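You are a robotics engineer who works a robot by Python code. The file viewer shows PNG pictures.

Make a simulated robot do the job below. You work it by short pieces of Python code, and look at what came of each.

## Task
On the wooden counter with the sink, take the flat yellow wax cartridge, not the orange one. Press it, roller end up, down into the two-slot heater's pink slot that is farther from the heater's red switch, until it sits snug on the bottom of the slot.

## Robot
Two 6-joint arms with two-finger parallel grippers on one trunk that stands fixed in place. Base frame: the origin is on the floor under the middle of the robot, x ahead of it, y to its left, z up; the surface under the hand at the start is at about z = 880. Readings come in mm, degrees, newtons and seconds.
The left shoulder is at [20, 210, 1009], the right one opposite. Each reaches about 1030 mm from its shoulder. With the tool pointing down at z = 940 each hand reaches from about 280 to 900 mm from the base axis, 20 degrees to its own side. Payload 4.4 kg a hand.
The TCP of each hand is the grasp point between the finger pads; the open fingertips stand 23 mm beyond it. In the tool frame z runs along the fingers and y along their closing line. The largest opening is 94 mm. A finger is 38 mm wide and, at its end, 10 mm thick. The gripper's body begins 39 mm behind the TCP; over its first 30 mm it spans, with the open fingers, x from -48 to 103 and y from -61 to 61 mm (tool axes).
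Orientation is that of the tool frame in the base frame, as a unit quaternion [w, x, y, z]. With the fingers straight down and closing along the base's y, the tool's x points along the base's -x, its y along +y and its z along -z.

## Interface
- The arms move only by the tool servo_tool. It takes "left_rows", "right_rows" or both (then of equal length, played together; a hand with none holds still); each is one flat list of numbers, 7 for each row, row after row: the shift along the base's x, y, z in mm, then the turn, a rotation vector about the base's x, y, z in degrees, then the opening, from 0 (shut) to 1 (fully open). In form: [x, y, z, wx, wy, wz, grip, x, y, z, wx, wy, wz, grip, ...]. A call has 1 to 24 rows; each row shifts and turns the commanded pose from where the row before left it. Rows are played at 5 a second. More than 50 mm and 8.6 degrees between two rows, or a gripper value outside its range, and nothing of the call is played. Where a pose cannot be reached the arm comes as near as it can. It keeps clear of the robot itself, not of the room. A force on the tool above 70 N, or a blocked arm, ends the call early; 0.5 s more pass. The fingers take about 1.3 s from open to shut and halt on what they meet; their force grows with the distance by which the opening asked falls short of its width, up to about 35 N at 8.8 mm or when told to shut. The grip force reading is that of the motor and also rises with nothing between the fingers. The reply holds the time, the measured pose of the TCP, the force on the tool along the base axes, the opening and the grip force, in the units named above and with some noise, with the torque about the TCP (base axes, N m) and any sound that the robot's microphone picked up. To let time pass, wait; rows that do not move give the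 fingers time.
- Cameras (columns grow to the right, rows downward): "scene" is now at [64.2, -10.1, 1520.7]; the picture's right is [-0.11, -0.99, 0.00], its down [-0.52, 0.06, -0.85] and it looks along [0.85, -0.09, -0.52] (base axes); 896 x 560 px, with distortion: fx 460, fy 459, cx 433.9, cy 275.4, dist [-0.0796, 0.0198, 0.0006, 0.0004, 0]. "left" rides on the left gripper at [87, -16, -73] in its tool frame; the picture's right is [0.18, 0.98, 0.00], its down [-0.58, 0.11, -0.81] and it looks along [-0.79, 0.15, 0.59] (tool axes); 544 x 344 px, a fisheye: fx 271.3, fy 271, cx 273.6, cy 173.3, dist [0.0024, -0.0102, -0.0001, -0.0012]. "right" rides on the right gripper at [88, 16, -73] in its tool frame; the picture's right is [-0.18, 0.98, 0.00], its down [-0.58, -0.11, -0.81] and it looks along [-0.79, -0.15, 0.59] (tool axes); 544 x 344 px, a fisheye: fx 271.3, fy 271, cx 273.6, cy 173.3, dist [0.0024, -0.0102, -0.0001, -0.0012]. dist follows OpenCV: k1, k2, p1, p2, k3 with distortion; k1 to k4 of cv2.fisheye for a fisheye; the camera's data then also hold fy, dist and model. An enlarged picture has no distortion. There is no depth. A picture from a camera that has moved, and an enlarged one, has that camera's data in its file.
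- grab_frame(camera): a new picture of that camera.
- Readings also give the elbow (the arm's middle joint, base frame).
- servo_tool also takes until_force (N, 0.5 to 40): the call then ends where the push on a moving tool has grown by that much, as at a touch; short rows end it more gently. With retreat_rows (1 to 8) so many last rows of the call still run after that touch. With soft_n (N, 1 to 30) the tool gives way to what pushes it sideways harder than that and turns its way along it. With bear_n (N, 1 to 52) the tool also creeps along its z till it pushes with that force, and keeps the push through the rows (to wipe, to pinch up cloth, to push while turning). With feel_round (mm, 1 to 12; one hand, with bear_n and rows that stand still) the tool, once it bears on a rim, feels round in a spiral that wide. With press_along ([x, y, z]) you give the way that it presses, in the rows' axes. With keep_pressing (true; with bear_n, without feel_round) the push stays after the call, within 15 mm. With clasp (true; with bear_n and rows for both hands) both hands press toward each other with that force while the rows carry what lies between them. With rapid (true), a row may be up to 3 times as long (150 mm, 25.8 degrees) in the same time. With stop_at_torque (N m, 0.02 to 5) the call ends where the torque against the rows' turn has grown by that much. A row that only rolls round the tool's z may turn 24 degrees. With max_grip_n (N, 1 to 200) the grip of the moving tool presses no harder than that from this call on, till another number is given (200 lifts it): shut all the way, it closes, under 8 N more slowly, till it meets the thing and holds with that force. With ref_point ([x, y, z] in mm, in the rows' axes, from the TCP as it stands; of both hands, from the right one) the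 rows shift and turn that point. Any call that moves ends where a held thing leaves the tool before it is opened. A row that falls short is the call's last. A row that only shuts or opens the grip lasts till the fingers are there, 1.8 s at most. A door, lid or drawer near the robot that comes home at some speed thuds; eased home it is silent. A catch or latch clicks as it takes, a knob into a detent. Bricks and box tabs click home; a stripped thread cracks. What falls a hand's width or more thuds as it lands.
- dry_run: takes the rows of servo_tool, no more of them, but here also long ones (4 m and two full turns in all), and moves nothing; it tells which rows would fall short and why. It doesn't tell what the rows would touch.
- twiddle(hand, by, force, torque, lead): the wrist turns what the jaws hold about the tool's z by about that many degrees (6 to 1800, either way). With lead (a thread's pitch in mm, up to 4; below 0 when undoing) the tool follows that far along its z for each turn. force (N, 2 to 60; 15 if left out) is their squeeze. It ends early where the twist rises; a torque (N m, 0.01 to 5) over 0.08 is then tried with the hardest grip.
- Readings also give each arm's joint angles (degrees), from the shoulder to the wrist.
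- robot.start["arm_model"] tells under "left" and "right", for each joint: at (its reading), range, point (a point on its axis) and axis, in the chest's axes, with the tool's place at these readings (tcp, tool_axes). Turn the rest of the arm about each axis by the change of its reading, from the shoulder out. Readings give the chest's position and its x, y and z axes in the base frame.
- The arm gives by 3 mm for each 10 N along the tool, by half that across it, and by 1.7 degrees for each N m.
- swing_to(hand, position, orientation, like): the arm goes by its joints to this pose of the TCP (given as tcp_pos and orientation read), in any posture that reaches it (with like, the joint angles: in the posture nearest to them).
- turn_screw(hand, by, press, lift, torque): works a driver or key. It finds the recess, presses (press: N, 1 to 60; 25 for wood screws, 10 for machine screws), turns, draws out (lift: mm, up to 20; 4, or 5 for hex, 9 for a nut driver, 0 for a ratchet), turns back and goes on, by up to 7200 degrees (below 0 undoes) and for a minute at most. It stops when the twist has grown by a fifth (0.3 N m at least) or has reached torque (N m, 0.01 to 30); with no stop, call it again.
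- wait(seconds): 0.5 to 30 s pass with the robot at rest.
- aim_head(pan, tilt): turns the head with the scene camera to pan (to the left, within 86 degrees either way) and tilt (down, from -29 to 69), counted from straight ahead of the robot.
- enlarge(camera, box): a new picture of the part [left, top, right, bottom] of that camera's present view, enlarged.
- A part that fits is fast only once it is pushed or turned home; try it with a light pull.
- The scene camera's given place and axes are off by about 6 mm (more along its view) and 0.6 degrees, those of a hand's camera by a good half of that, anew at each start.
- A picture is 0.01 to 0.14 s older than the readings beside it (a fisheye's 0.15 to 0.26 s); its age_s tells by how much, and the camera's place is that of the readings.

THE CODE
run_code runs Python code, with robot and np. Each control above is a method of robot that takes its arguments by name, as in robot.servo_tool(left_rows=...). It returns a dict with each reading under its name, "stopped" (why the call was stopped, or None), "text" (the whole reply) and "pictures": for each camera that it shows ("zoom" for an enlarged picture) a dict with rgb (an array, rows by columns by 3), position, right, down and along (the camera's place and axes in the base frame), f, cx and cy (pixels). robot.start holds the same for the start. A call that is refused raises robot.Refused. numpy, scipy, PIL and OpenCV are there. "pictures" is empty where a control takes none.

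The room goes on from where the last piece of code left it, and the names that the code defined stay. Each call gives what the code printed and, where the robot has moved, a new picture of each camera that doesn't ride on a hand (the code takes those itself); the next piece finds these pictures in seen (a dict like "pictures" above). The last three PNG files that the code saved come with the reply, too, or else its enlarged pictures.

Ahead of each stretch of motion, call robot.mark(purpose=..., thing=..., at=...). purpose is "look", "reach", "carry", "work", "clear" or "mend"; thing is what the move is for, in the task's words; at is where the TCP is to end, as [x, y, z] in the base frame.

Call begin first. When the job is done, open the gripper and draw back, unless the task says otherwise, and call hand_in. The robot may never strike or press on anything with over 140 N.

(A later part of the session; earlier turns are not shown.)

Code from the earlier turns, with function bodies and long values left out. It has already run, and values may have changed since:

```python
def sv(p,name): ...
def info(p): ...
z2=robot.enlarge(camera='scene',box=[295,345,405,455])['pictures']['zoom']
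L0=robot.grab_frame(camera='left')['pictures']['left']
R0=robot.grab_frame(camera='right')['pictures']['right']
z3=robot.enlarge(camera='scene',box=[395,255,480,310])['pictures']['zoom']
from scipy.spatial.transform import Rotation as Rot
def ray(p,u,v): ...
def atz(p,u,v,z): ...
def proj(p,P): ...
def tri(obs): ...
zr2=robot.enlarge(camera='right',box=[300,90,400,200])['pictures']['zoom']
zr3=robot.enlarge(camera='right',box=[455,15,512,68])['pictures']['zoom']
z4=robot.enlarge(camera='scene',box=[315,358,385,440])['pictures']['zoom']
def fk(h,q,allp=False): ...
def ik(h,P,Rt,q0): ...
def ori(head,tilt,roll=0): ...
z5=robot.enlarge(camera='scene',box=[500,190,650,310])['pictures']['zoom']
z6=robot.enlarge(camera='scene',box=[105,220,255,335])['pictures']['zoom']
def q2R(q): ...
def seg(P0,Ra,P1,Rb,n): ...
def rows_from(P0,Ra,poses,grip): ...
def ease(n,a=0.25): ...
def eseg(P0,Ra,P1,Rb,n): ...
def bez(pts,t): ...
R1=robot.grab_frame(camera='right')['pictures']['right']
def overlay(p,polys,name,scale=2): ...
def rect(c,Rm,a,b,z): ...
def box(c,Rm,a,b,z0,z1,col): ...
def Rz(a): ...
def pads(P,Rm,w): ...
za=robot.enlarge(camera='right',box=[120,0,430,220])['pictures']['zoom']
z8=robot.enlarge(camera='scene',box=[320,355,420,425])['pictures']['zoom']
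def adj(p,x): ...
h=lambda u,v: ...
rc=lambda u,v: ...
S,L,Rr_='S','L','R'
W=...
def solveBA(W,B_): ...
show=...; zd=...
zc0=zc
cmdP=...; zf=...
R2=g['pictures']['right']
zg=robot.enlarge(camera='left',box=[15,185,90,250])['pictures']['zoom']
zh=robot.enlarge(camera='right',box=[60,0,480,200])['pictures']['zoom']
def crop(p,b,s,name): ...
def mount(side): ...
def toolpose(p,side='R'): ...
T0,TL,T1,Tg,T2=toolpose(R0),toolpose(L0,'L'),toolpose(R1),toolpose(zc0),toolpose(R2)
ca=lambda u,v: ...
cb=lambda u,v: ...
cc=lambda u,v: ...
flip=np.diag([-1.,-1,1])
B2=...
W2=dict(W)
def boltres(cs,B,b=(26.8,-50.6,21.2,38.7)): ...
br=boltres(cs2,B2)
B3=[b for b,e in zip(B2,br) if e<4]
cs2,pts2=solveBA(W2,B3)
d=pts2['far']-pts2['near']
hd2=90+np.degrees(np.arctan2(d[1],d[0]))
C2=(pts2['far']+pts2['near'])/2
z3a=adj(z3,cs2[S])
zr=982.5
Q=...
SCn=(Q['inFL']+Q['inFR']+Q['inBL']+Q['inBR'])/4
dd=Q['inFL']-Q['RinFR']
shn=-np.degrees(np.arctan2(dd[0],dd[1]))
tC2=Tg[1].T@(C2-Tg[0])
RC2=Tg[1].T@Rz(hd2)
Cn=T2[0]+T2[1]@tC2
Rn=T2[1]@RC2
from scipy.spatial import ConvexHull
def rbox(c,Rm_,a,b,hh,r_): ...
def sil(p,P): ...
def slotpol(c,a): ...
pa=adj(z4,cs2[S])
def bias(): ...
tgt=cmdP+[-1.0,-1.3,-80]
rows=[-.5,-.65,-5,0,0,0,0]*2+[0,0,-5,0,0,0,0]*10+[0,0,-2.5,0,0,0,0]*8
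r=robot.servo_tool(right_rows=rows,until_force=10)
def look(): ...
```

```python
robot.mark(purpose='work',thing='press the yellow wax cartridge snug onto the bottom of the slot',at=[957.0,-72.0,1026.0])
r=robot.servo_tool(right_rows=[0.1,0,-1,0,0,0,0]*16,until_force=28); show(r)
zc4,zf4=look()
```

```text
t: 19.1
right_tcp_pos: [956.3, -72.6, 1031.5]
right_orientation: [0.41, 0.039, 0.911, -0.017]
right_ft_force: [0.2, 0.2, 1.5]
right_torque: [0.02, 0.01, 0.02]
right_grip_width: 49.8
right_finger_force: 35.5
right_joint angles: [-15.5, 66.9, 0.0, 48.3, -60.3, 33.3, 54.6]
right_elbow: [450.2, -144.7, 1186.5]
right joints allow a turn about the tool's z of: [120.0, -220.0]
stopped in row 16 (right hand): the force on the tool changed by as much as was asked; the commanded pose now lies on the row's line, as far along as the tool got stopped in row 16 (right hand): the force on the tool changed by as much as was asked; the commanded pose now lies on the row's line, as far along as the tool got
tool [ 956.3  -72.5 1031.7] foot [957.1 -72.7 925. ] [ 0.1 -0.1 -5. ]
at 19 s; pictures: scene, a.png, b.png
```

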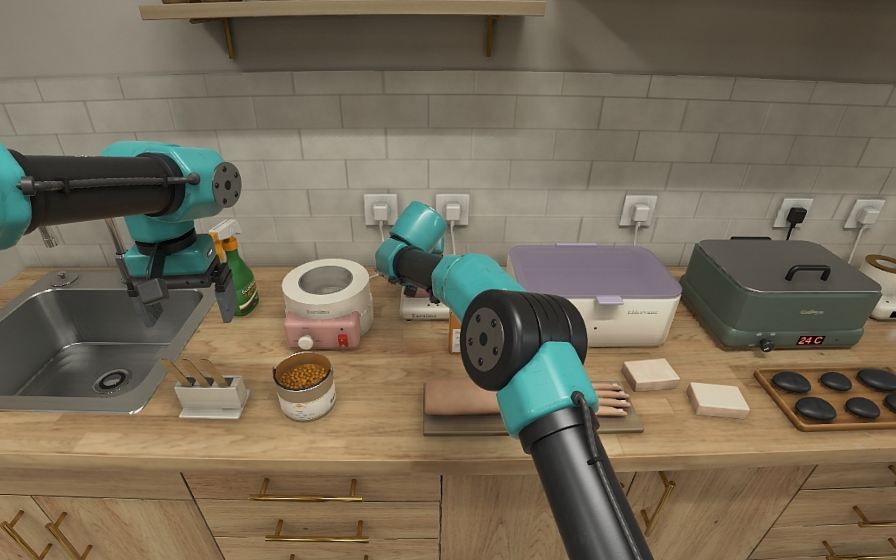

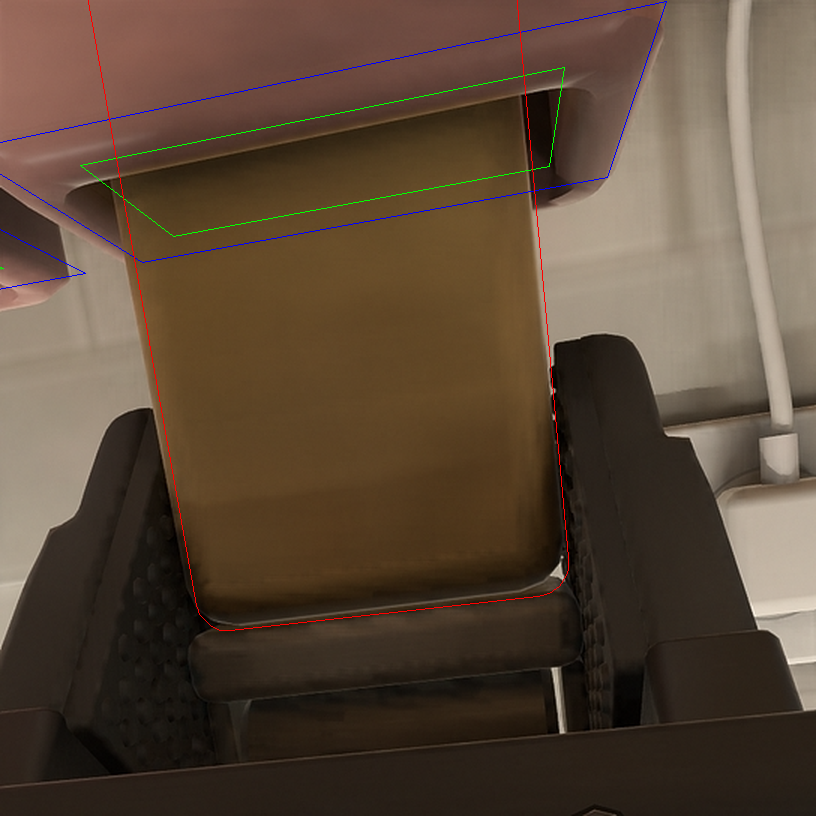

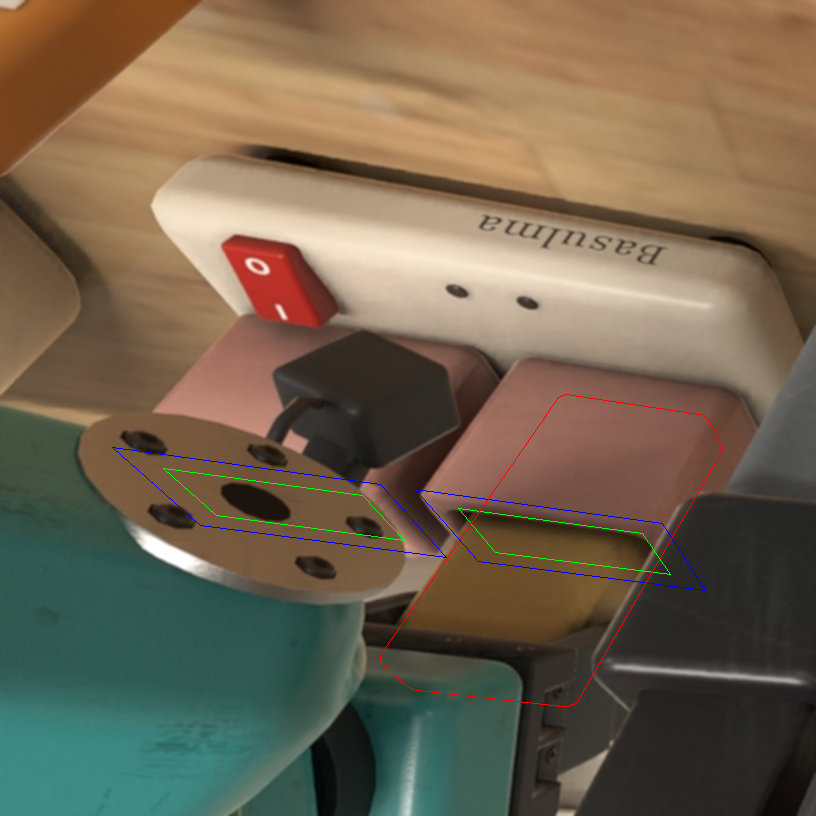

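```python
robot.mark(purpose='work',thing='light pull to check that the yellow wax cartridge sits snug',at=[956.3,-72.6,1032.0])
r=robot.servo_tool(right_rows=[0,0,0.6,0,0,0,0]*4+[0,0,0,0,0,0,0]*3,until_force=8); show(r)
zc5,zf5=look()
```

```text
t: 20.6
right_tcp_pos: [957.3, -73.2, 1033.3]
right_orientation: [0.406, 0.04, 0.913, -0.017]
right_ft_force: [0.6, -0.9, -1.3]
right_mean force: [0.04, 0.03, -0.94]
right_torque: [0.04, 0.0, -0.02]
right_grip_width: 49.8
right_finger_force: 35.3
right_joint angles: [-15.8, 67.5, 0.0, 46.3, -57.9, 34.5, 52.1]
right_elbow: [449.0, -146.1, 1182.7]
right joints allow a turn about the tool's z of: [120.0, -220.0] None
tool [ 956.6  -71.9 1035.2] foot [956.4 -71.8 928.4] [ 0.1  0.4 -5.1]
at 21 s; pictures: scene, a.png, b.png
```

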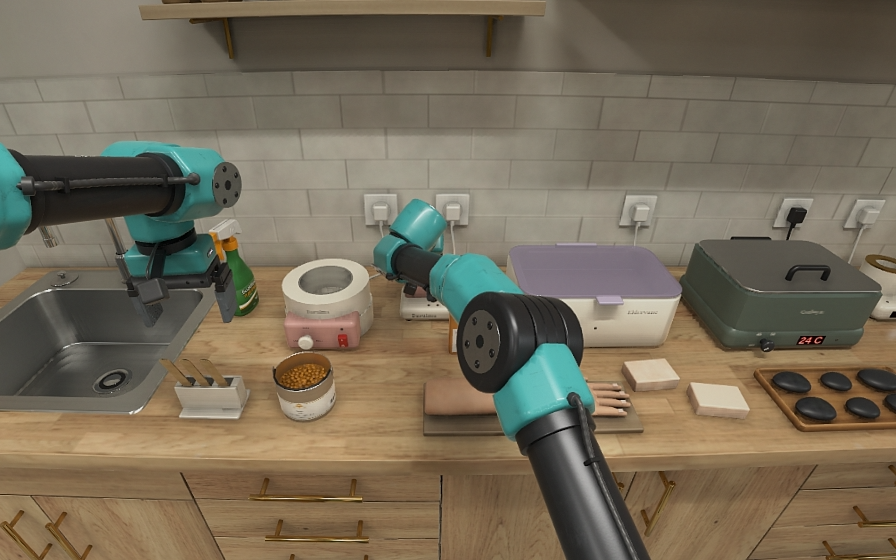

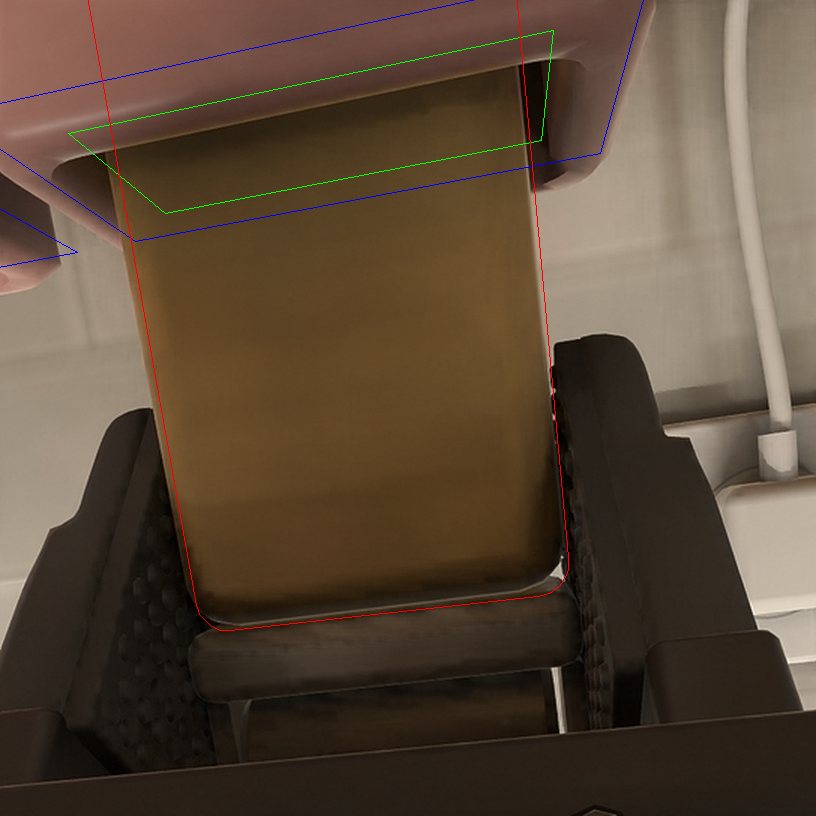

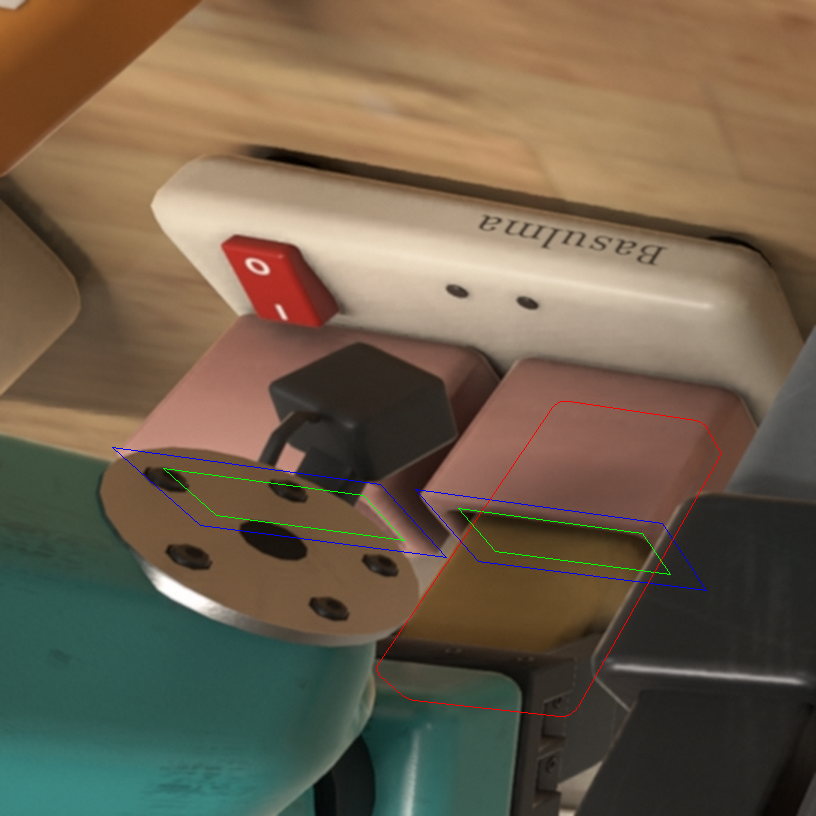

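```python
robot.mark(purpose='mend',thing='lift the yellow wax cartridge clear to press it home again',at=[956.5,-72.5,1094.0])
r=robot.servo_tool(right_rows=[-0.04,0.04,5,0,0,0,0]*12+[0,0,1,0,0,0,0],until_force=6); show(r)
zc6,zf6=look()
zf7=robot.enlarge(camera='left',box=[50,150,100,200])['pictures']['zoom']; sv(zf7,'c.png')
```

```text
t: 23.5
right_tcp_pos: [955.4, -72.6, 1094.5]
right_orientation: [0.405, 0.04, 0.913, -0.017]
right_ft_force: [-0.1, 0.4, -1.3]
right_torque: [-0.03, 0.0, 0.04]
right_grip_width: 49.8
right_finger_force: 35.1
right_joint angles: [-17.8, 67.9, 0.0, 36.0, -48.6, 42.0, 41.0]
right_elbow: [446.9, -128.4, 1184.4]
right joints allow a turn about the tool's z of: [130.0, -210.0] None
tool [ 955.7  -71.3 1095.1] foot [955.7 -71.5 988.4] [ 0.   0.3 -5.1]
at 24 s; pictures: scene, a.png, b.png, c.png
```

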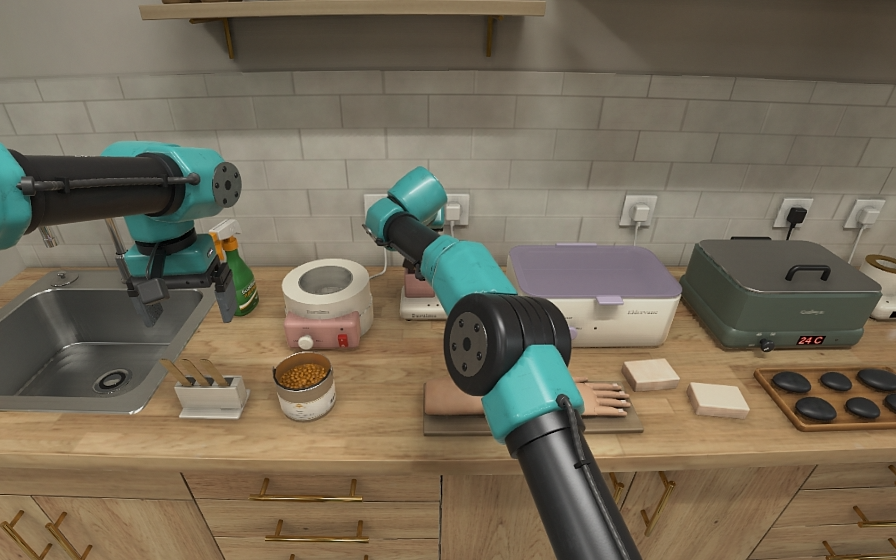

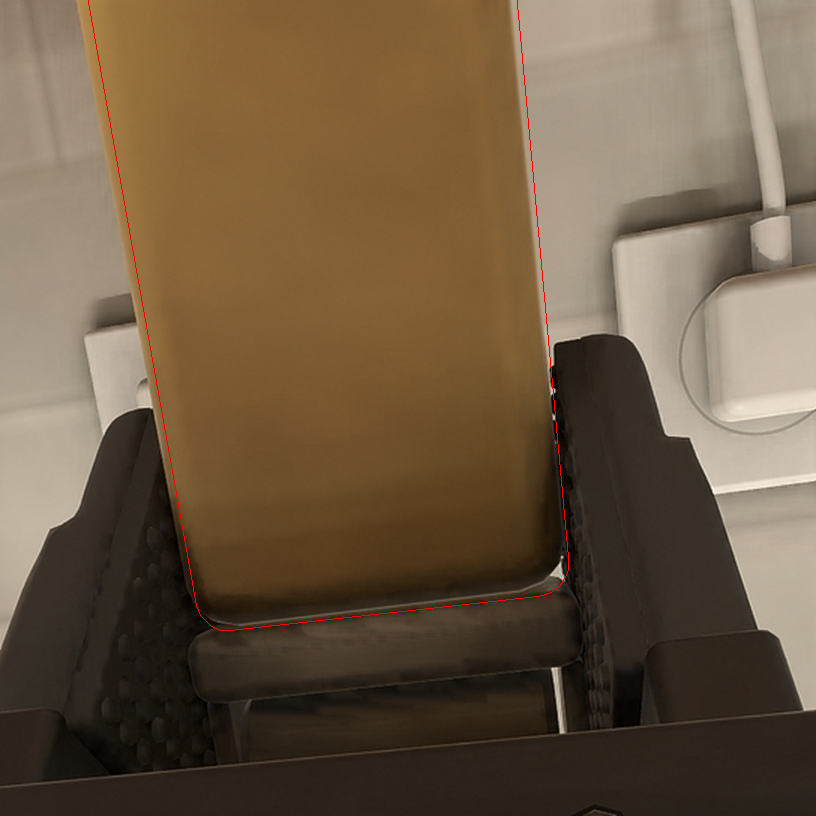

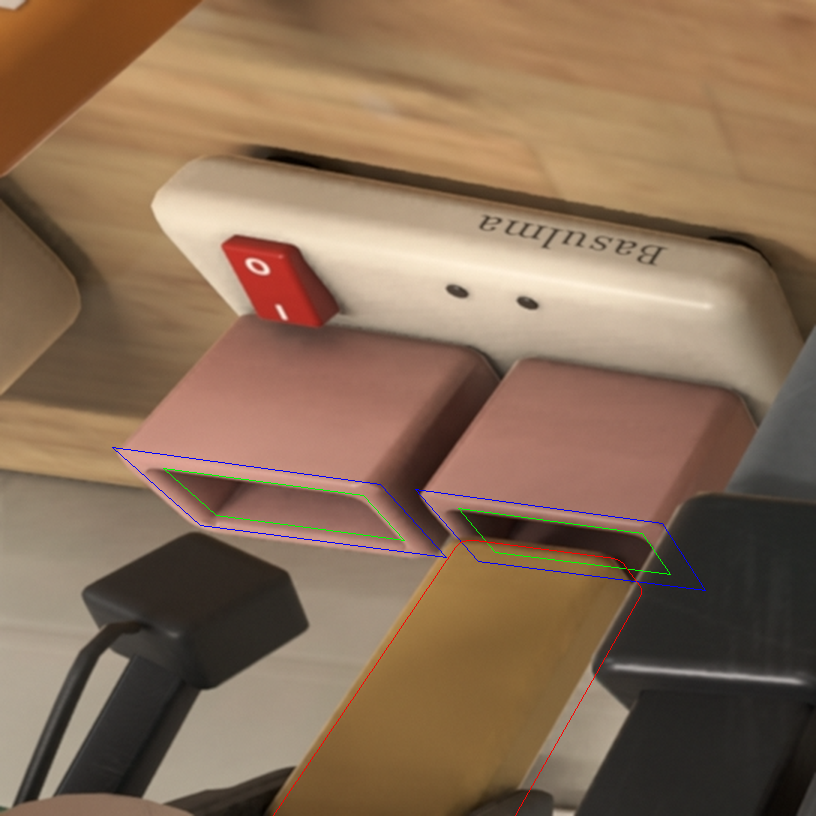

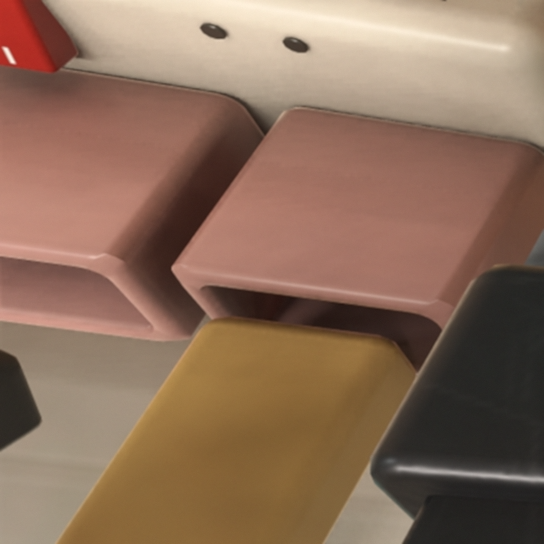

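```python
robot.mark(purpose='work',thing='press the yellow wax cartridge snug onto the bottom of the slot',at=[956.4,-72.3,1029.0])
rows=[0.4,0.15,-5,0,0,0,0]*2+[0,0,-5,0,0,0,0]*10+[0,0,-3,0,0,0,0]+[0.1,0,-2,0,0,0,0]*5+[0]*21
r=robot.servo_tool(right_rows=rows,until_force=40); show(r)
zc8,zf8=look()
```

```text
t: 27.9
right_tcp_pos: [958.4, -73.4, 1030.5]
right_orientation: [0.409, 0.039, 0.912, -0.017]
right_ft_force: [-0.4, -0.1, 17.0]
right_mean force: [-0.14, 0.04, 16.26]
right_torque: [-0.04, 0.08, -0.02]
right_grip_width: 49.8
right_finger_force: 35.1
right_joint angles: [-15.5, 67.3, 0.0, 47.3, -59.4, 33.6, 53.5]
right_elbow: [451.1, -146.0, 1184.4]
right joints allow a turn about the tool's z of: [120.0, -220.0] None
tool [ 957.5  -72.3 1033. ] foot [958.1 -72.4 926.3] [ 0.1 -0.1 -5.1]
at 28 s; pictures: scene, a.png, b.png
```

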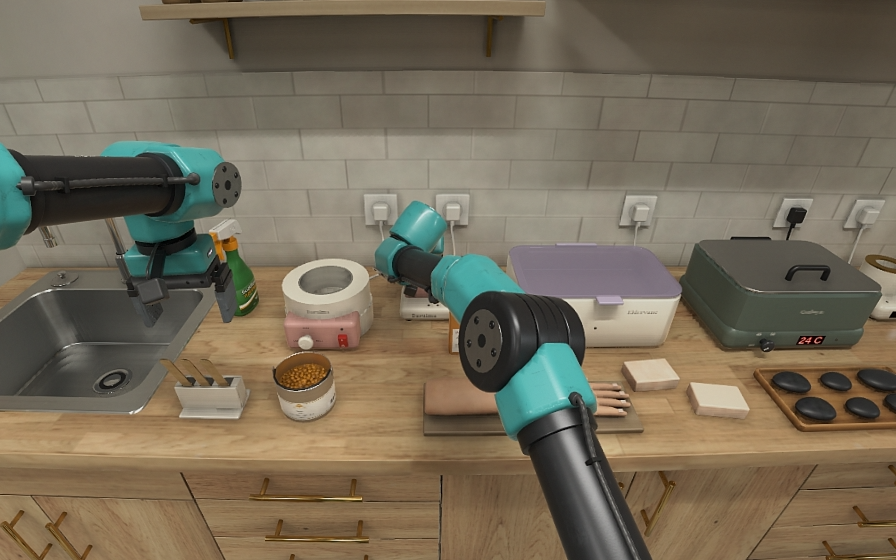

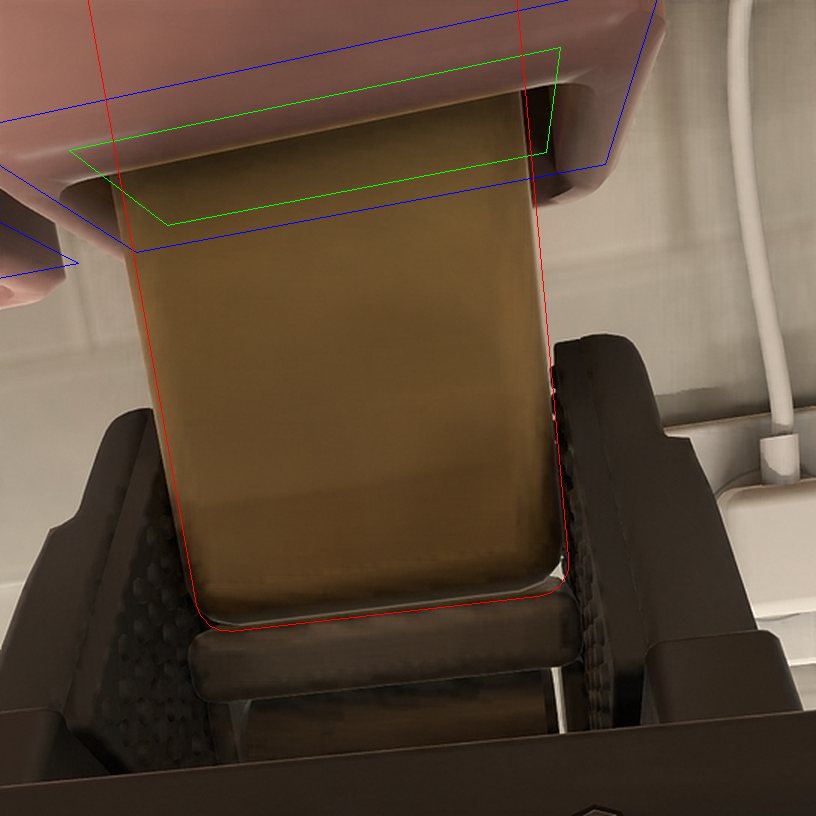

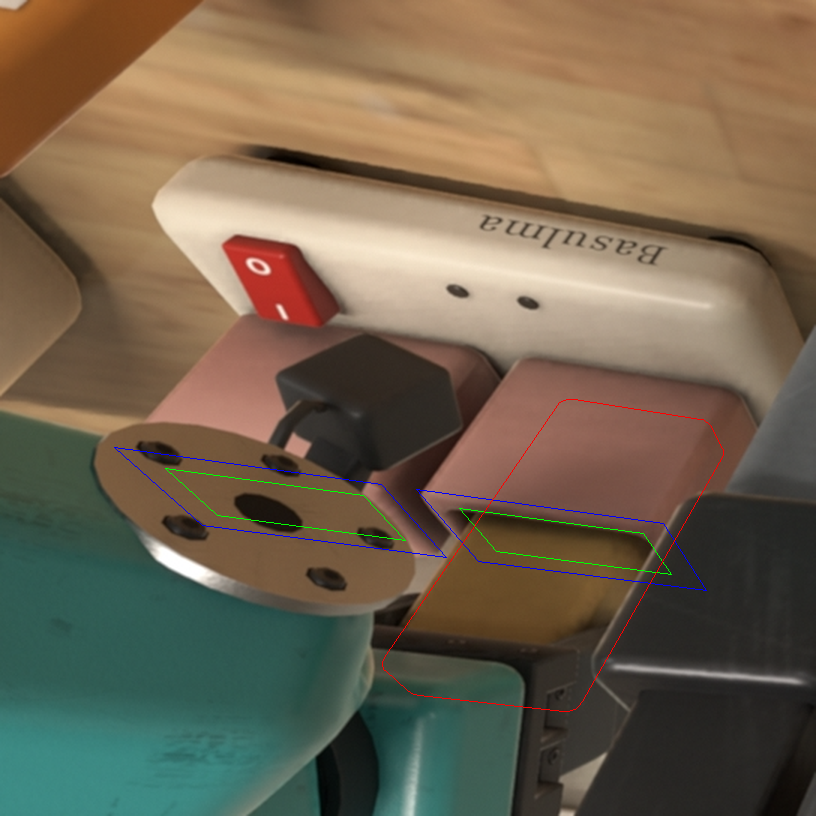

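```python
rows=[-0.1,0.05,-2,0,0,0,0]*6+[0]*28
r=robot.servo_tool(right_rows=rows,until_force=38); show(r)
zc9,zf9=look()
```

```text
t: 30.1
right_tcp_pos: [954.7, -72.7, 1030.7]
right_orientation: [0.412, 0.039, 0.91, -0.017]
right_ft_force: [1.7, -1.9, 38.3]
right_mean force: [3.0, -1.41, 38.24]
right_torque: [-0.11, 0.14, -0.01]
right_grip_width: 49.8
right_finger_force: 35.5
right_joint angles: [-15.4, 66.9, 0.0, 48.7, -61.4, 32.8, 55.5]
right_elbow: [452.9, -150.5, 1186.2]
right joints allow a turn about the tool's z of: [110.0, -230.0] None
tool [ 955.7  -71.5 1031.4] foot [957.2 -71.8 924.7] [ 0.  -0.5 -5.1]
at 30 s; pictures: scene, a.png, b.png
```

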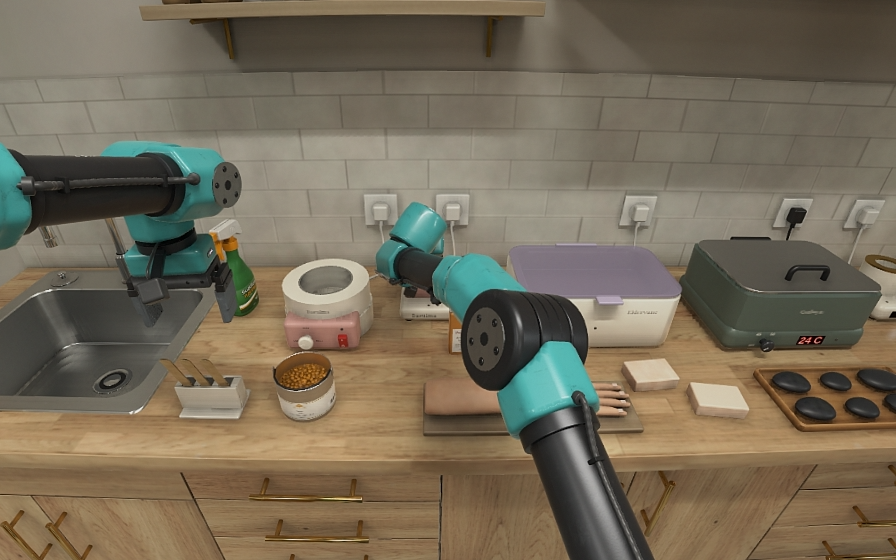

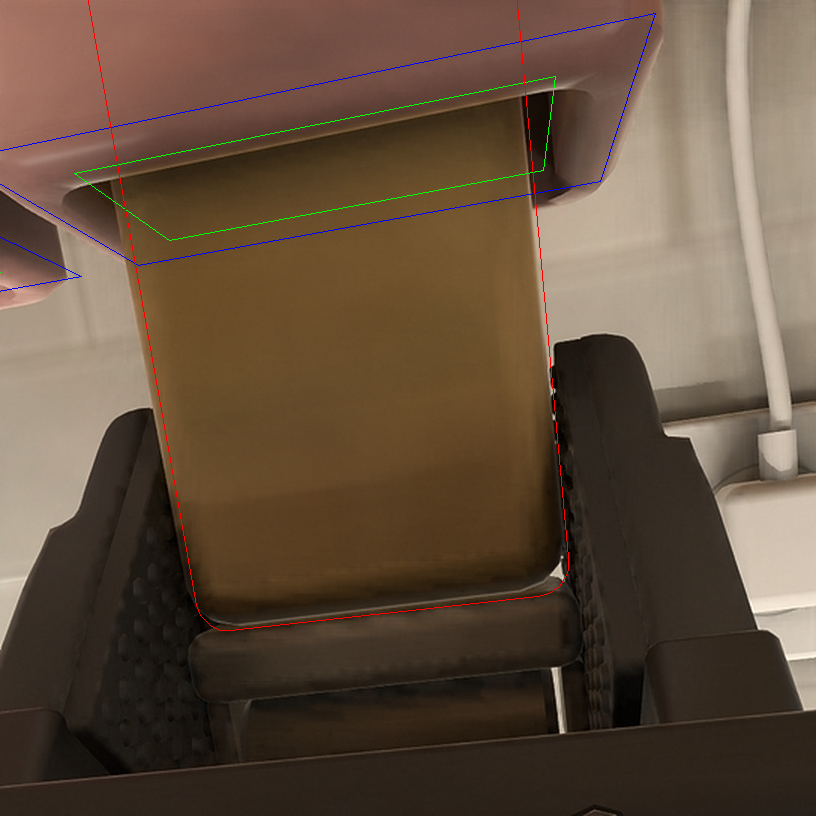

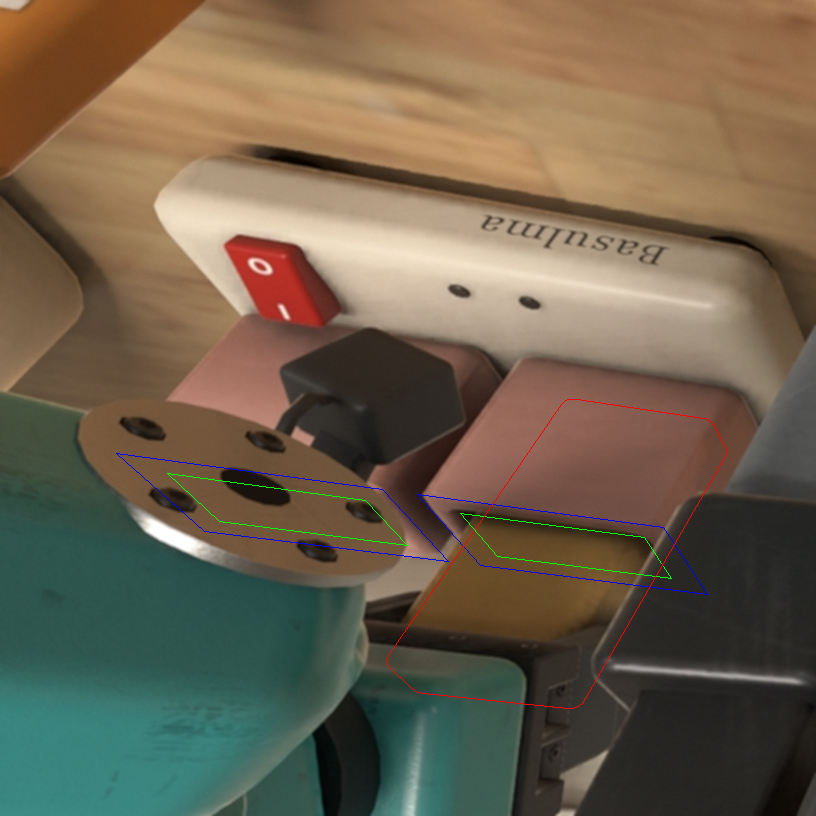

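```python
robot.mark(purpose='work',thing='light pull to check that the yellow wax cartridge sits snug',at=[956.3,-72.6,1031.5])
rows=[]
for dz in (3,5,5,3.5,2,1): rows+=[0,0,dz,0,0,0,0]
r=robot.servo_tool(right_rows=rows+[0]*21); show(r)
zc10,zf10=look()
```

```text
t: 32.0
right_tcp_pos: [957.8, -72.0, 1031.5]
right_orientation: [0.407, 0.04, 0.912, -0.017]
right_ft_force: [0.1, 0.2, 4.2]
right_mean force: [-0.68, -1.31, 4.98]
right_torque: [-0.06, -0.02, -0.04]
right_grip_width: 49.8
right_finger_force: 35.2
right_joint angles: [-15.7, 67.5, 0.0, 46.8, -58.8, 34.1, 52.9]
right_elbow: [451.0, -143.6, 1182.1]
right joints allow a turn about the tool's z of: [120.0, -220.0] None
tool [ 957.7  -71.  1031.3] foot [957.9 -71.4 924.5] [-0.1  0.2 -5. ]
at 32 s; pictures: scene, a.png, b.png
```

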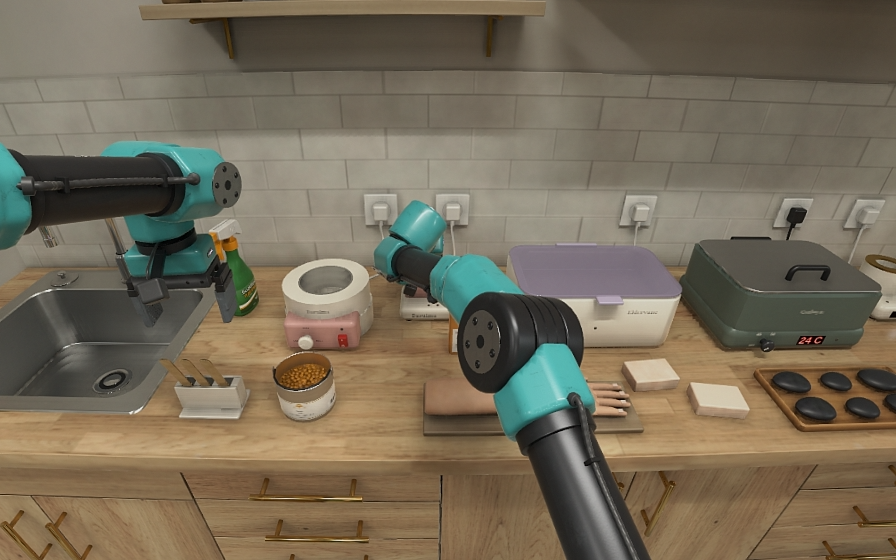

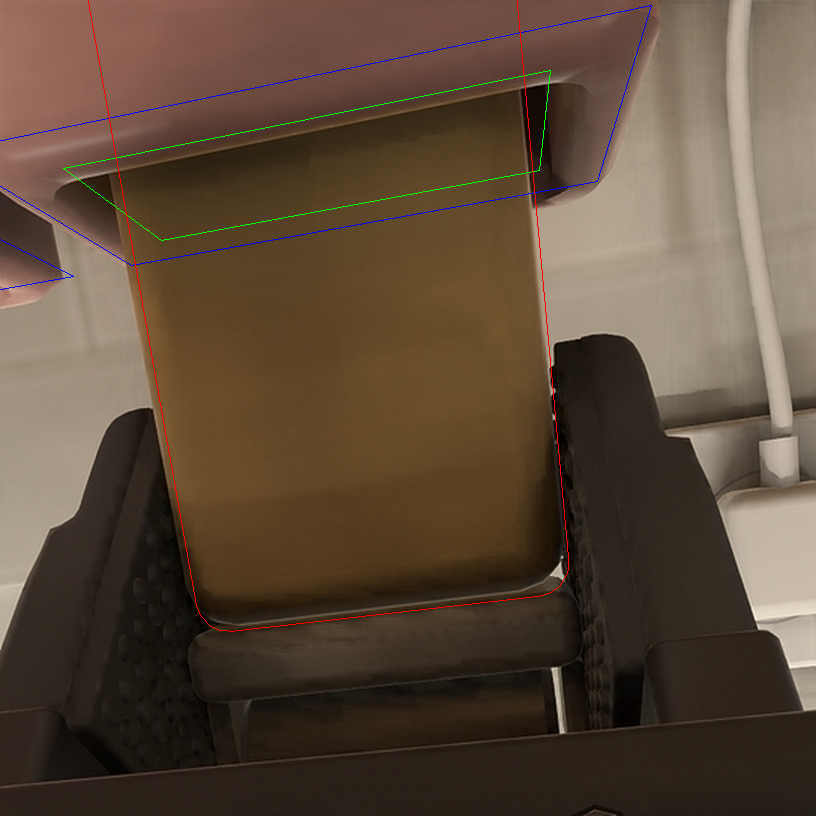

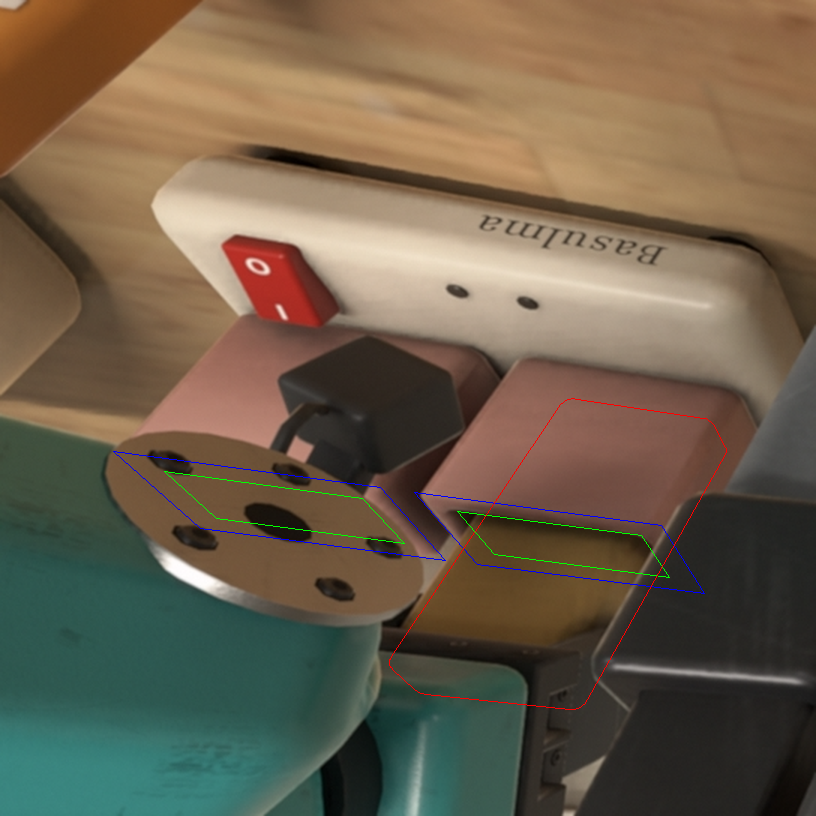

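```python
rows=[]
for dz in (1,1,.8,.6,.4,.2): rows+=[0,0,dz,0,0,0,0]
r=robot.servo_tool(right_rows=rows+[0]*28); show(r)
zc11,zf11=look()
```

```text
t: 34.1
right_tcp_pos: [958.5, -71.5, 1031.3]
right_orientation: [0.406, 0.039, 0.913, -0.017]
right_ft_force: [-1.5, -0.1, -1.0]
right_mean force: [-0.13, 0.01, -1.15]
right_torque: [-0.01, 0.02, 0.01]
right_grip_width: 49.8
right_finger_force: 35.2
right_joint angles: [-15.8, 67.7, 0.0, 46.1, -57.9, 34.5, 52.0]
right_elbow: [450.2, -144.4, 1181.6]
right joints allow a turn about the tool's z of: [120.0, -220.0] None
tool [ 957.7  -70.8 1033.3] foot [957.5 -70.7 926.5] [ 0.1  0.4 -5. ]
at 34 s; pictures: scene, a.png, b.png
```

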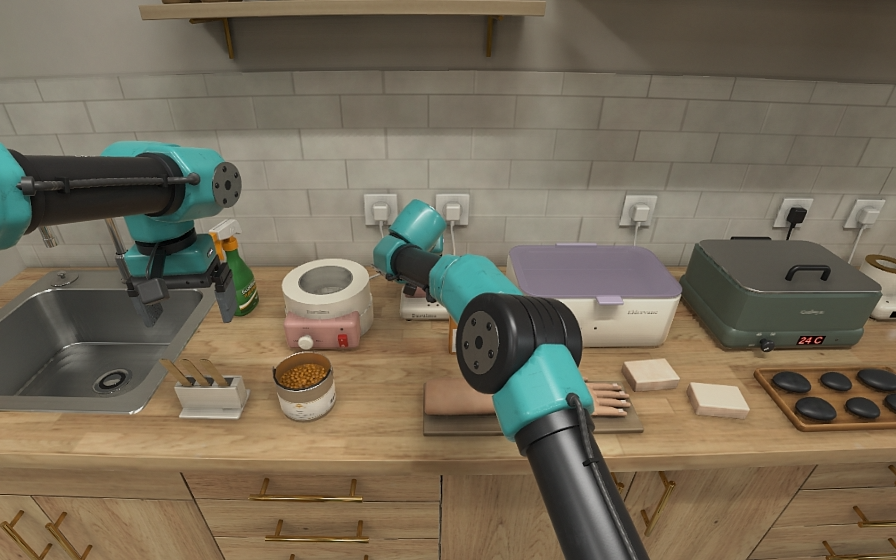

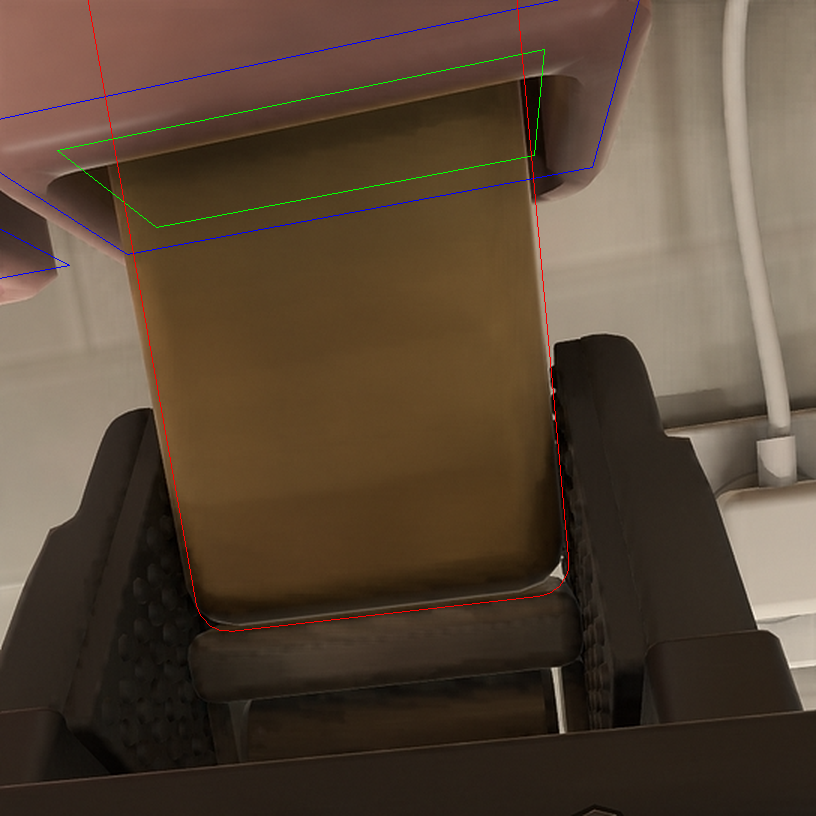

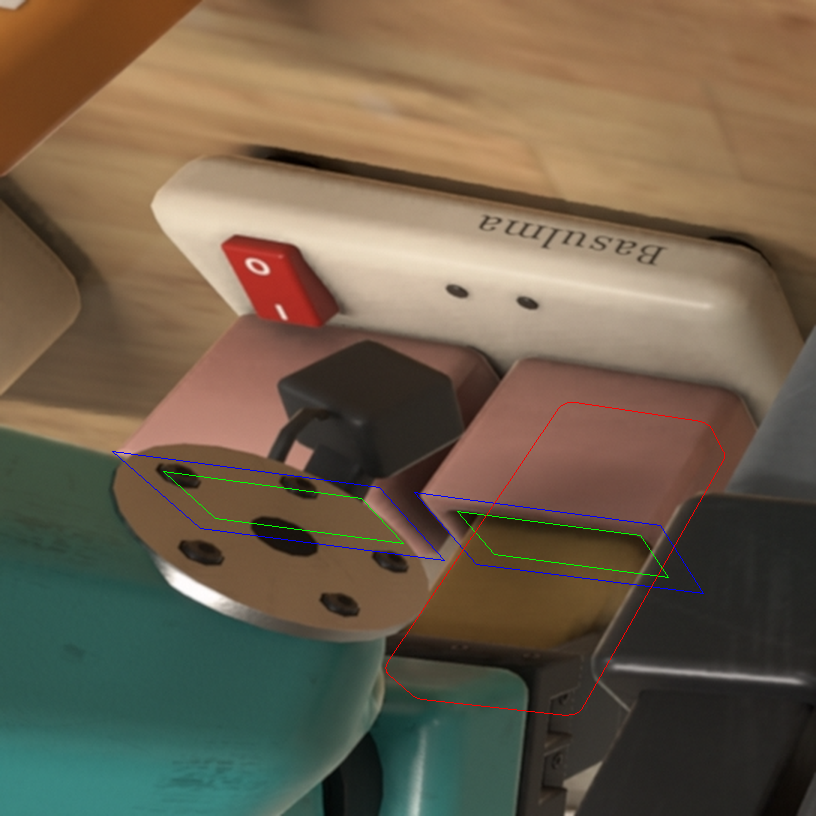

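```python
crop(z3,(95,380,215,450),8,'a.png')
crop(zr2,(130,345,380,400),5,'b.png')
zs=robot.enlarge(camera='scene',box=[398,283,428,305])['pictures']['zoom']
pa=adj(zs,cs2[S]); 
overlay(pa,[(rect(SCn,Rz(shn),44,70,z-982.5)[:2],c) for z,c in ((921,'blue'),(925,'red'))],'c.png',1.5)
print(atz(adj(z3,cs2[S]),270,436,921),SCn+Rz(shn)@[-22,0,0])
```

```text
[934.2 -69.3 921. ] [933.6 -69.5 982.5]
at 34 s; pictures: a.png, b.png, c.png
```

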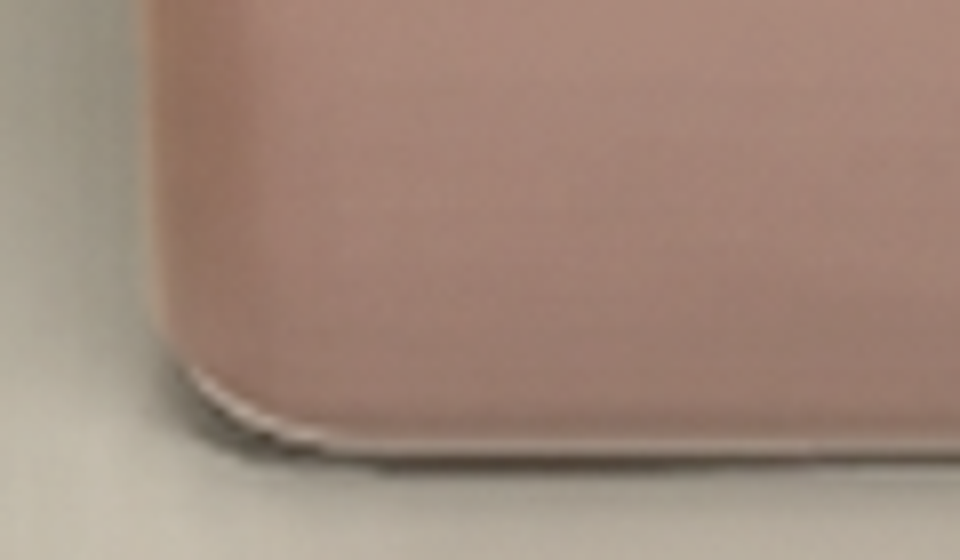

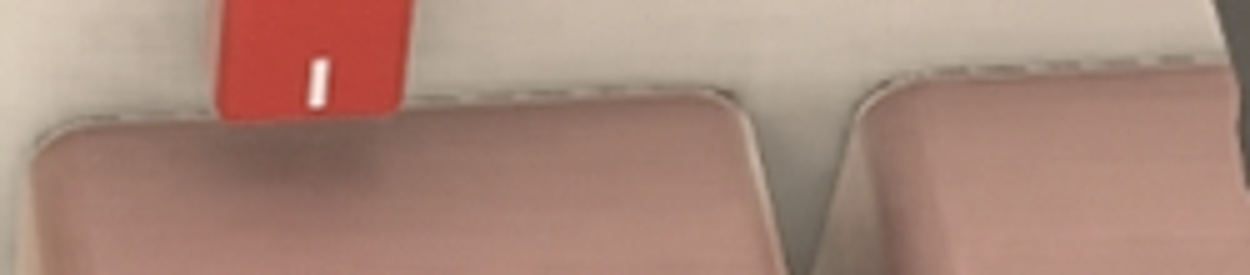

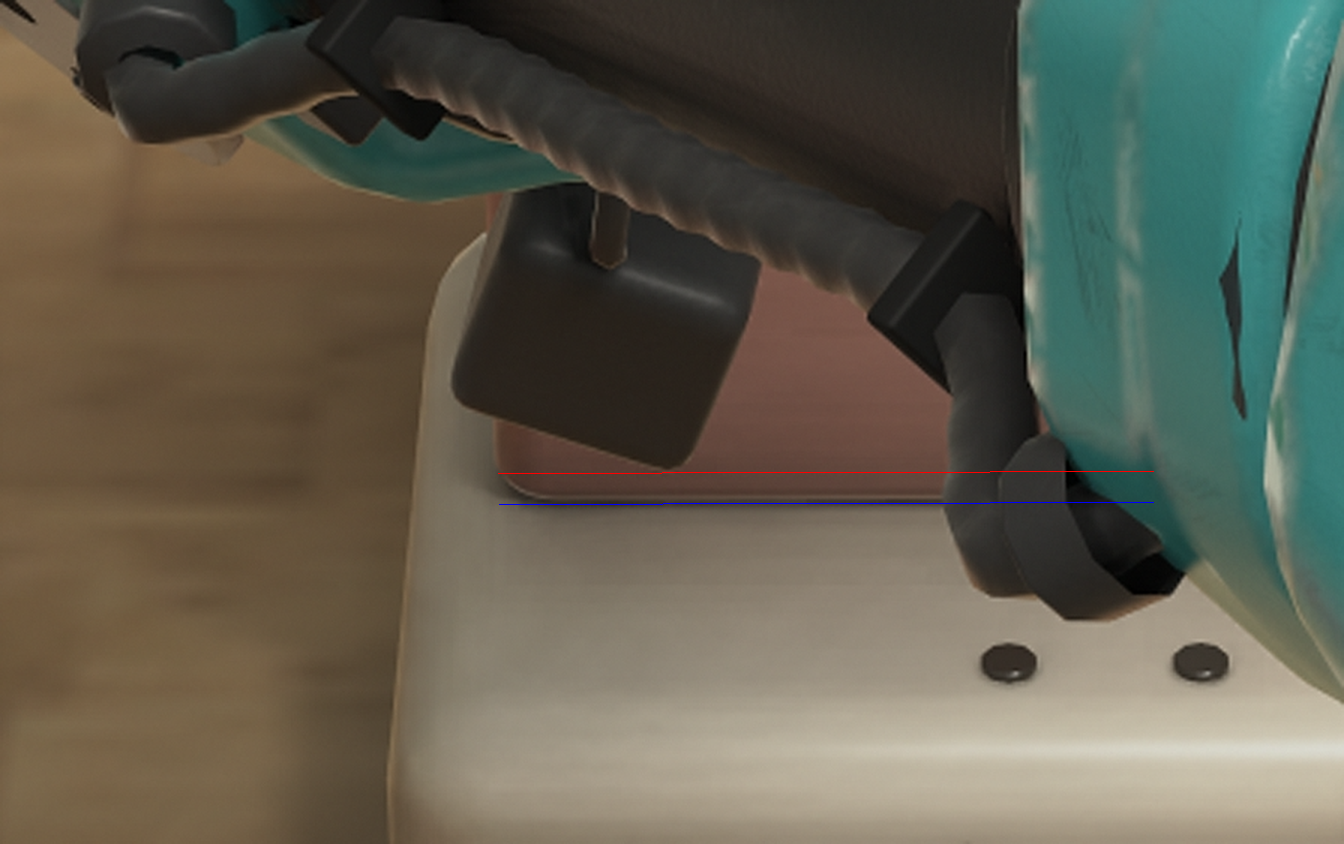

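```python
robot.mark(purpose='work',thing='press the yellow wax cartridge snug onto the bottom of the slot',at=[956.5,-72.5,1030.5])
rows=[-0.6,-0.8,0,0,0,0,0]+[0,0,-2,0,0,0,0]+[0,0,-3,0.004,0.045,0,0]*9
r=robot.servo_tool(right_rows=rows+[0]*28); show(r)
zc12,zf12=look()
```

```text
t: 37.2
right_tcp_pos: [954.4, -73.0, 1029.0]
right_orientation: [0.414, 0.039, 0.909, -0.017]
right_ft_force: [2.1, -1.8, 44.8]
right_mean force: [3.2, -1.02, 44.83]
right_torque: [-0.07, 0.1, -0.01]
right_grip_width: 49.8
right_finger_force: 34.4
right_joint angles: [-15.3, 66.5, 0.0, 50.0, -62.8, 32.1, 57.1]
right_elbow: [447.9, -151.3, 1189.1]
right joints allow a turn about the tool's z of: [110.0, -230.0] None
tool [ 955.6  -71.6 1031.4] foot [957.7 -71.6 924.7] [ 0.2 -0.9 -5. ]
at 37 s; pictures: scene, a.png, b.png
```

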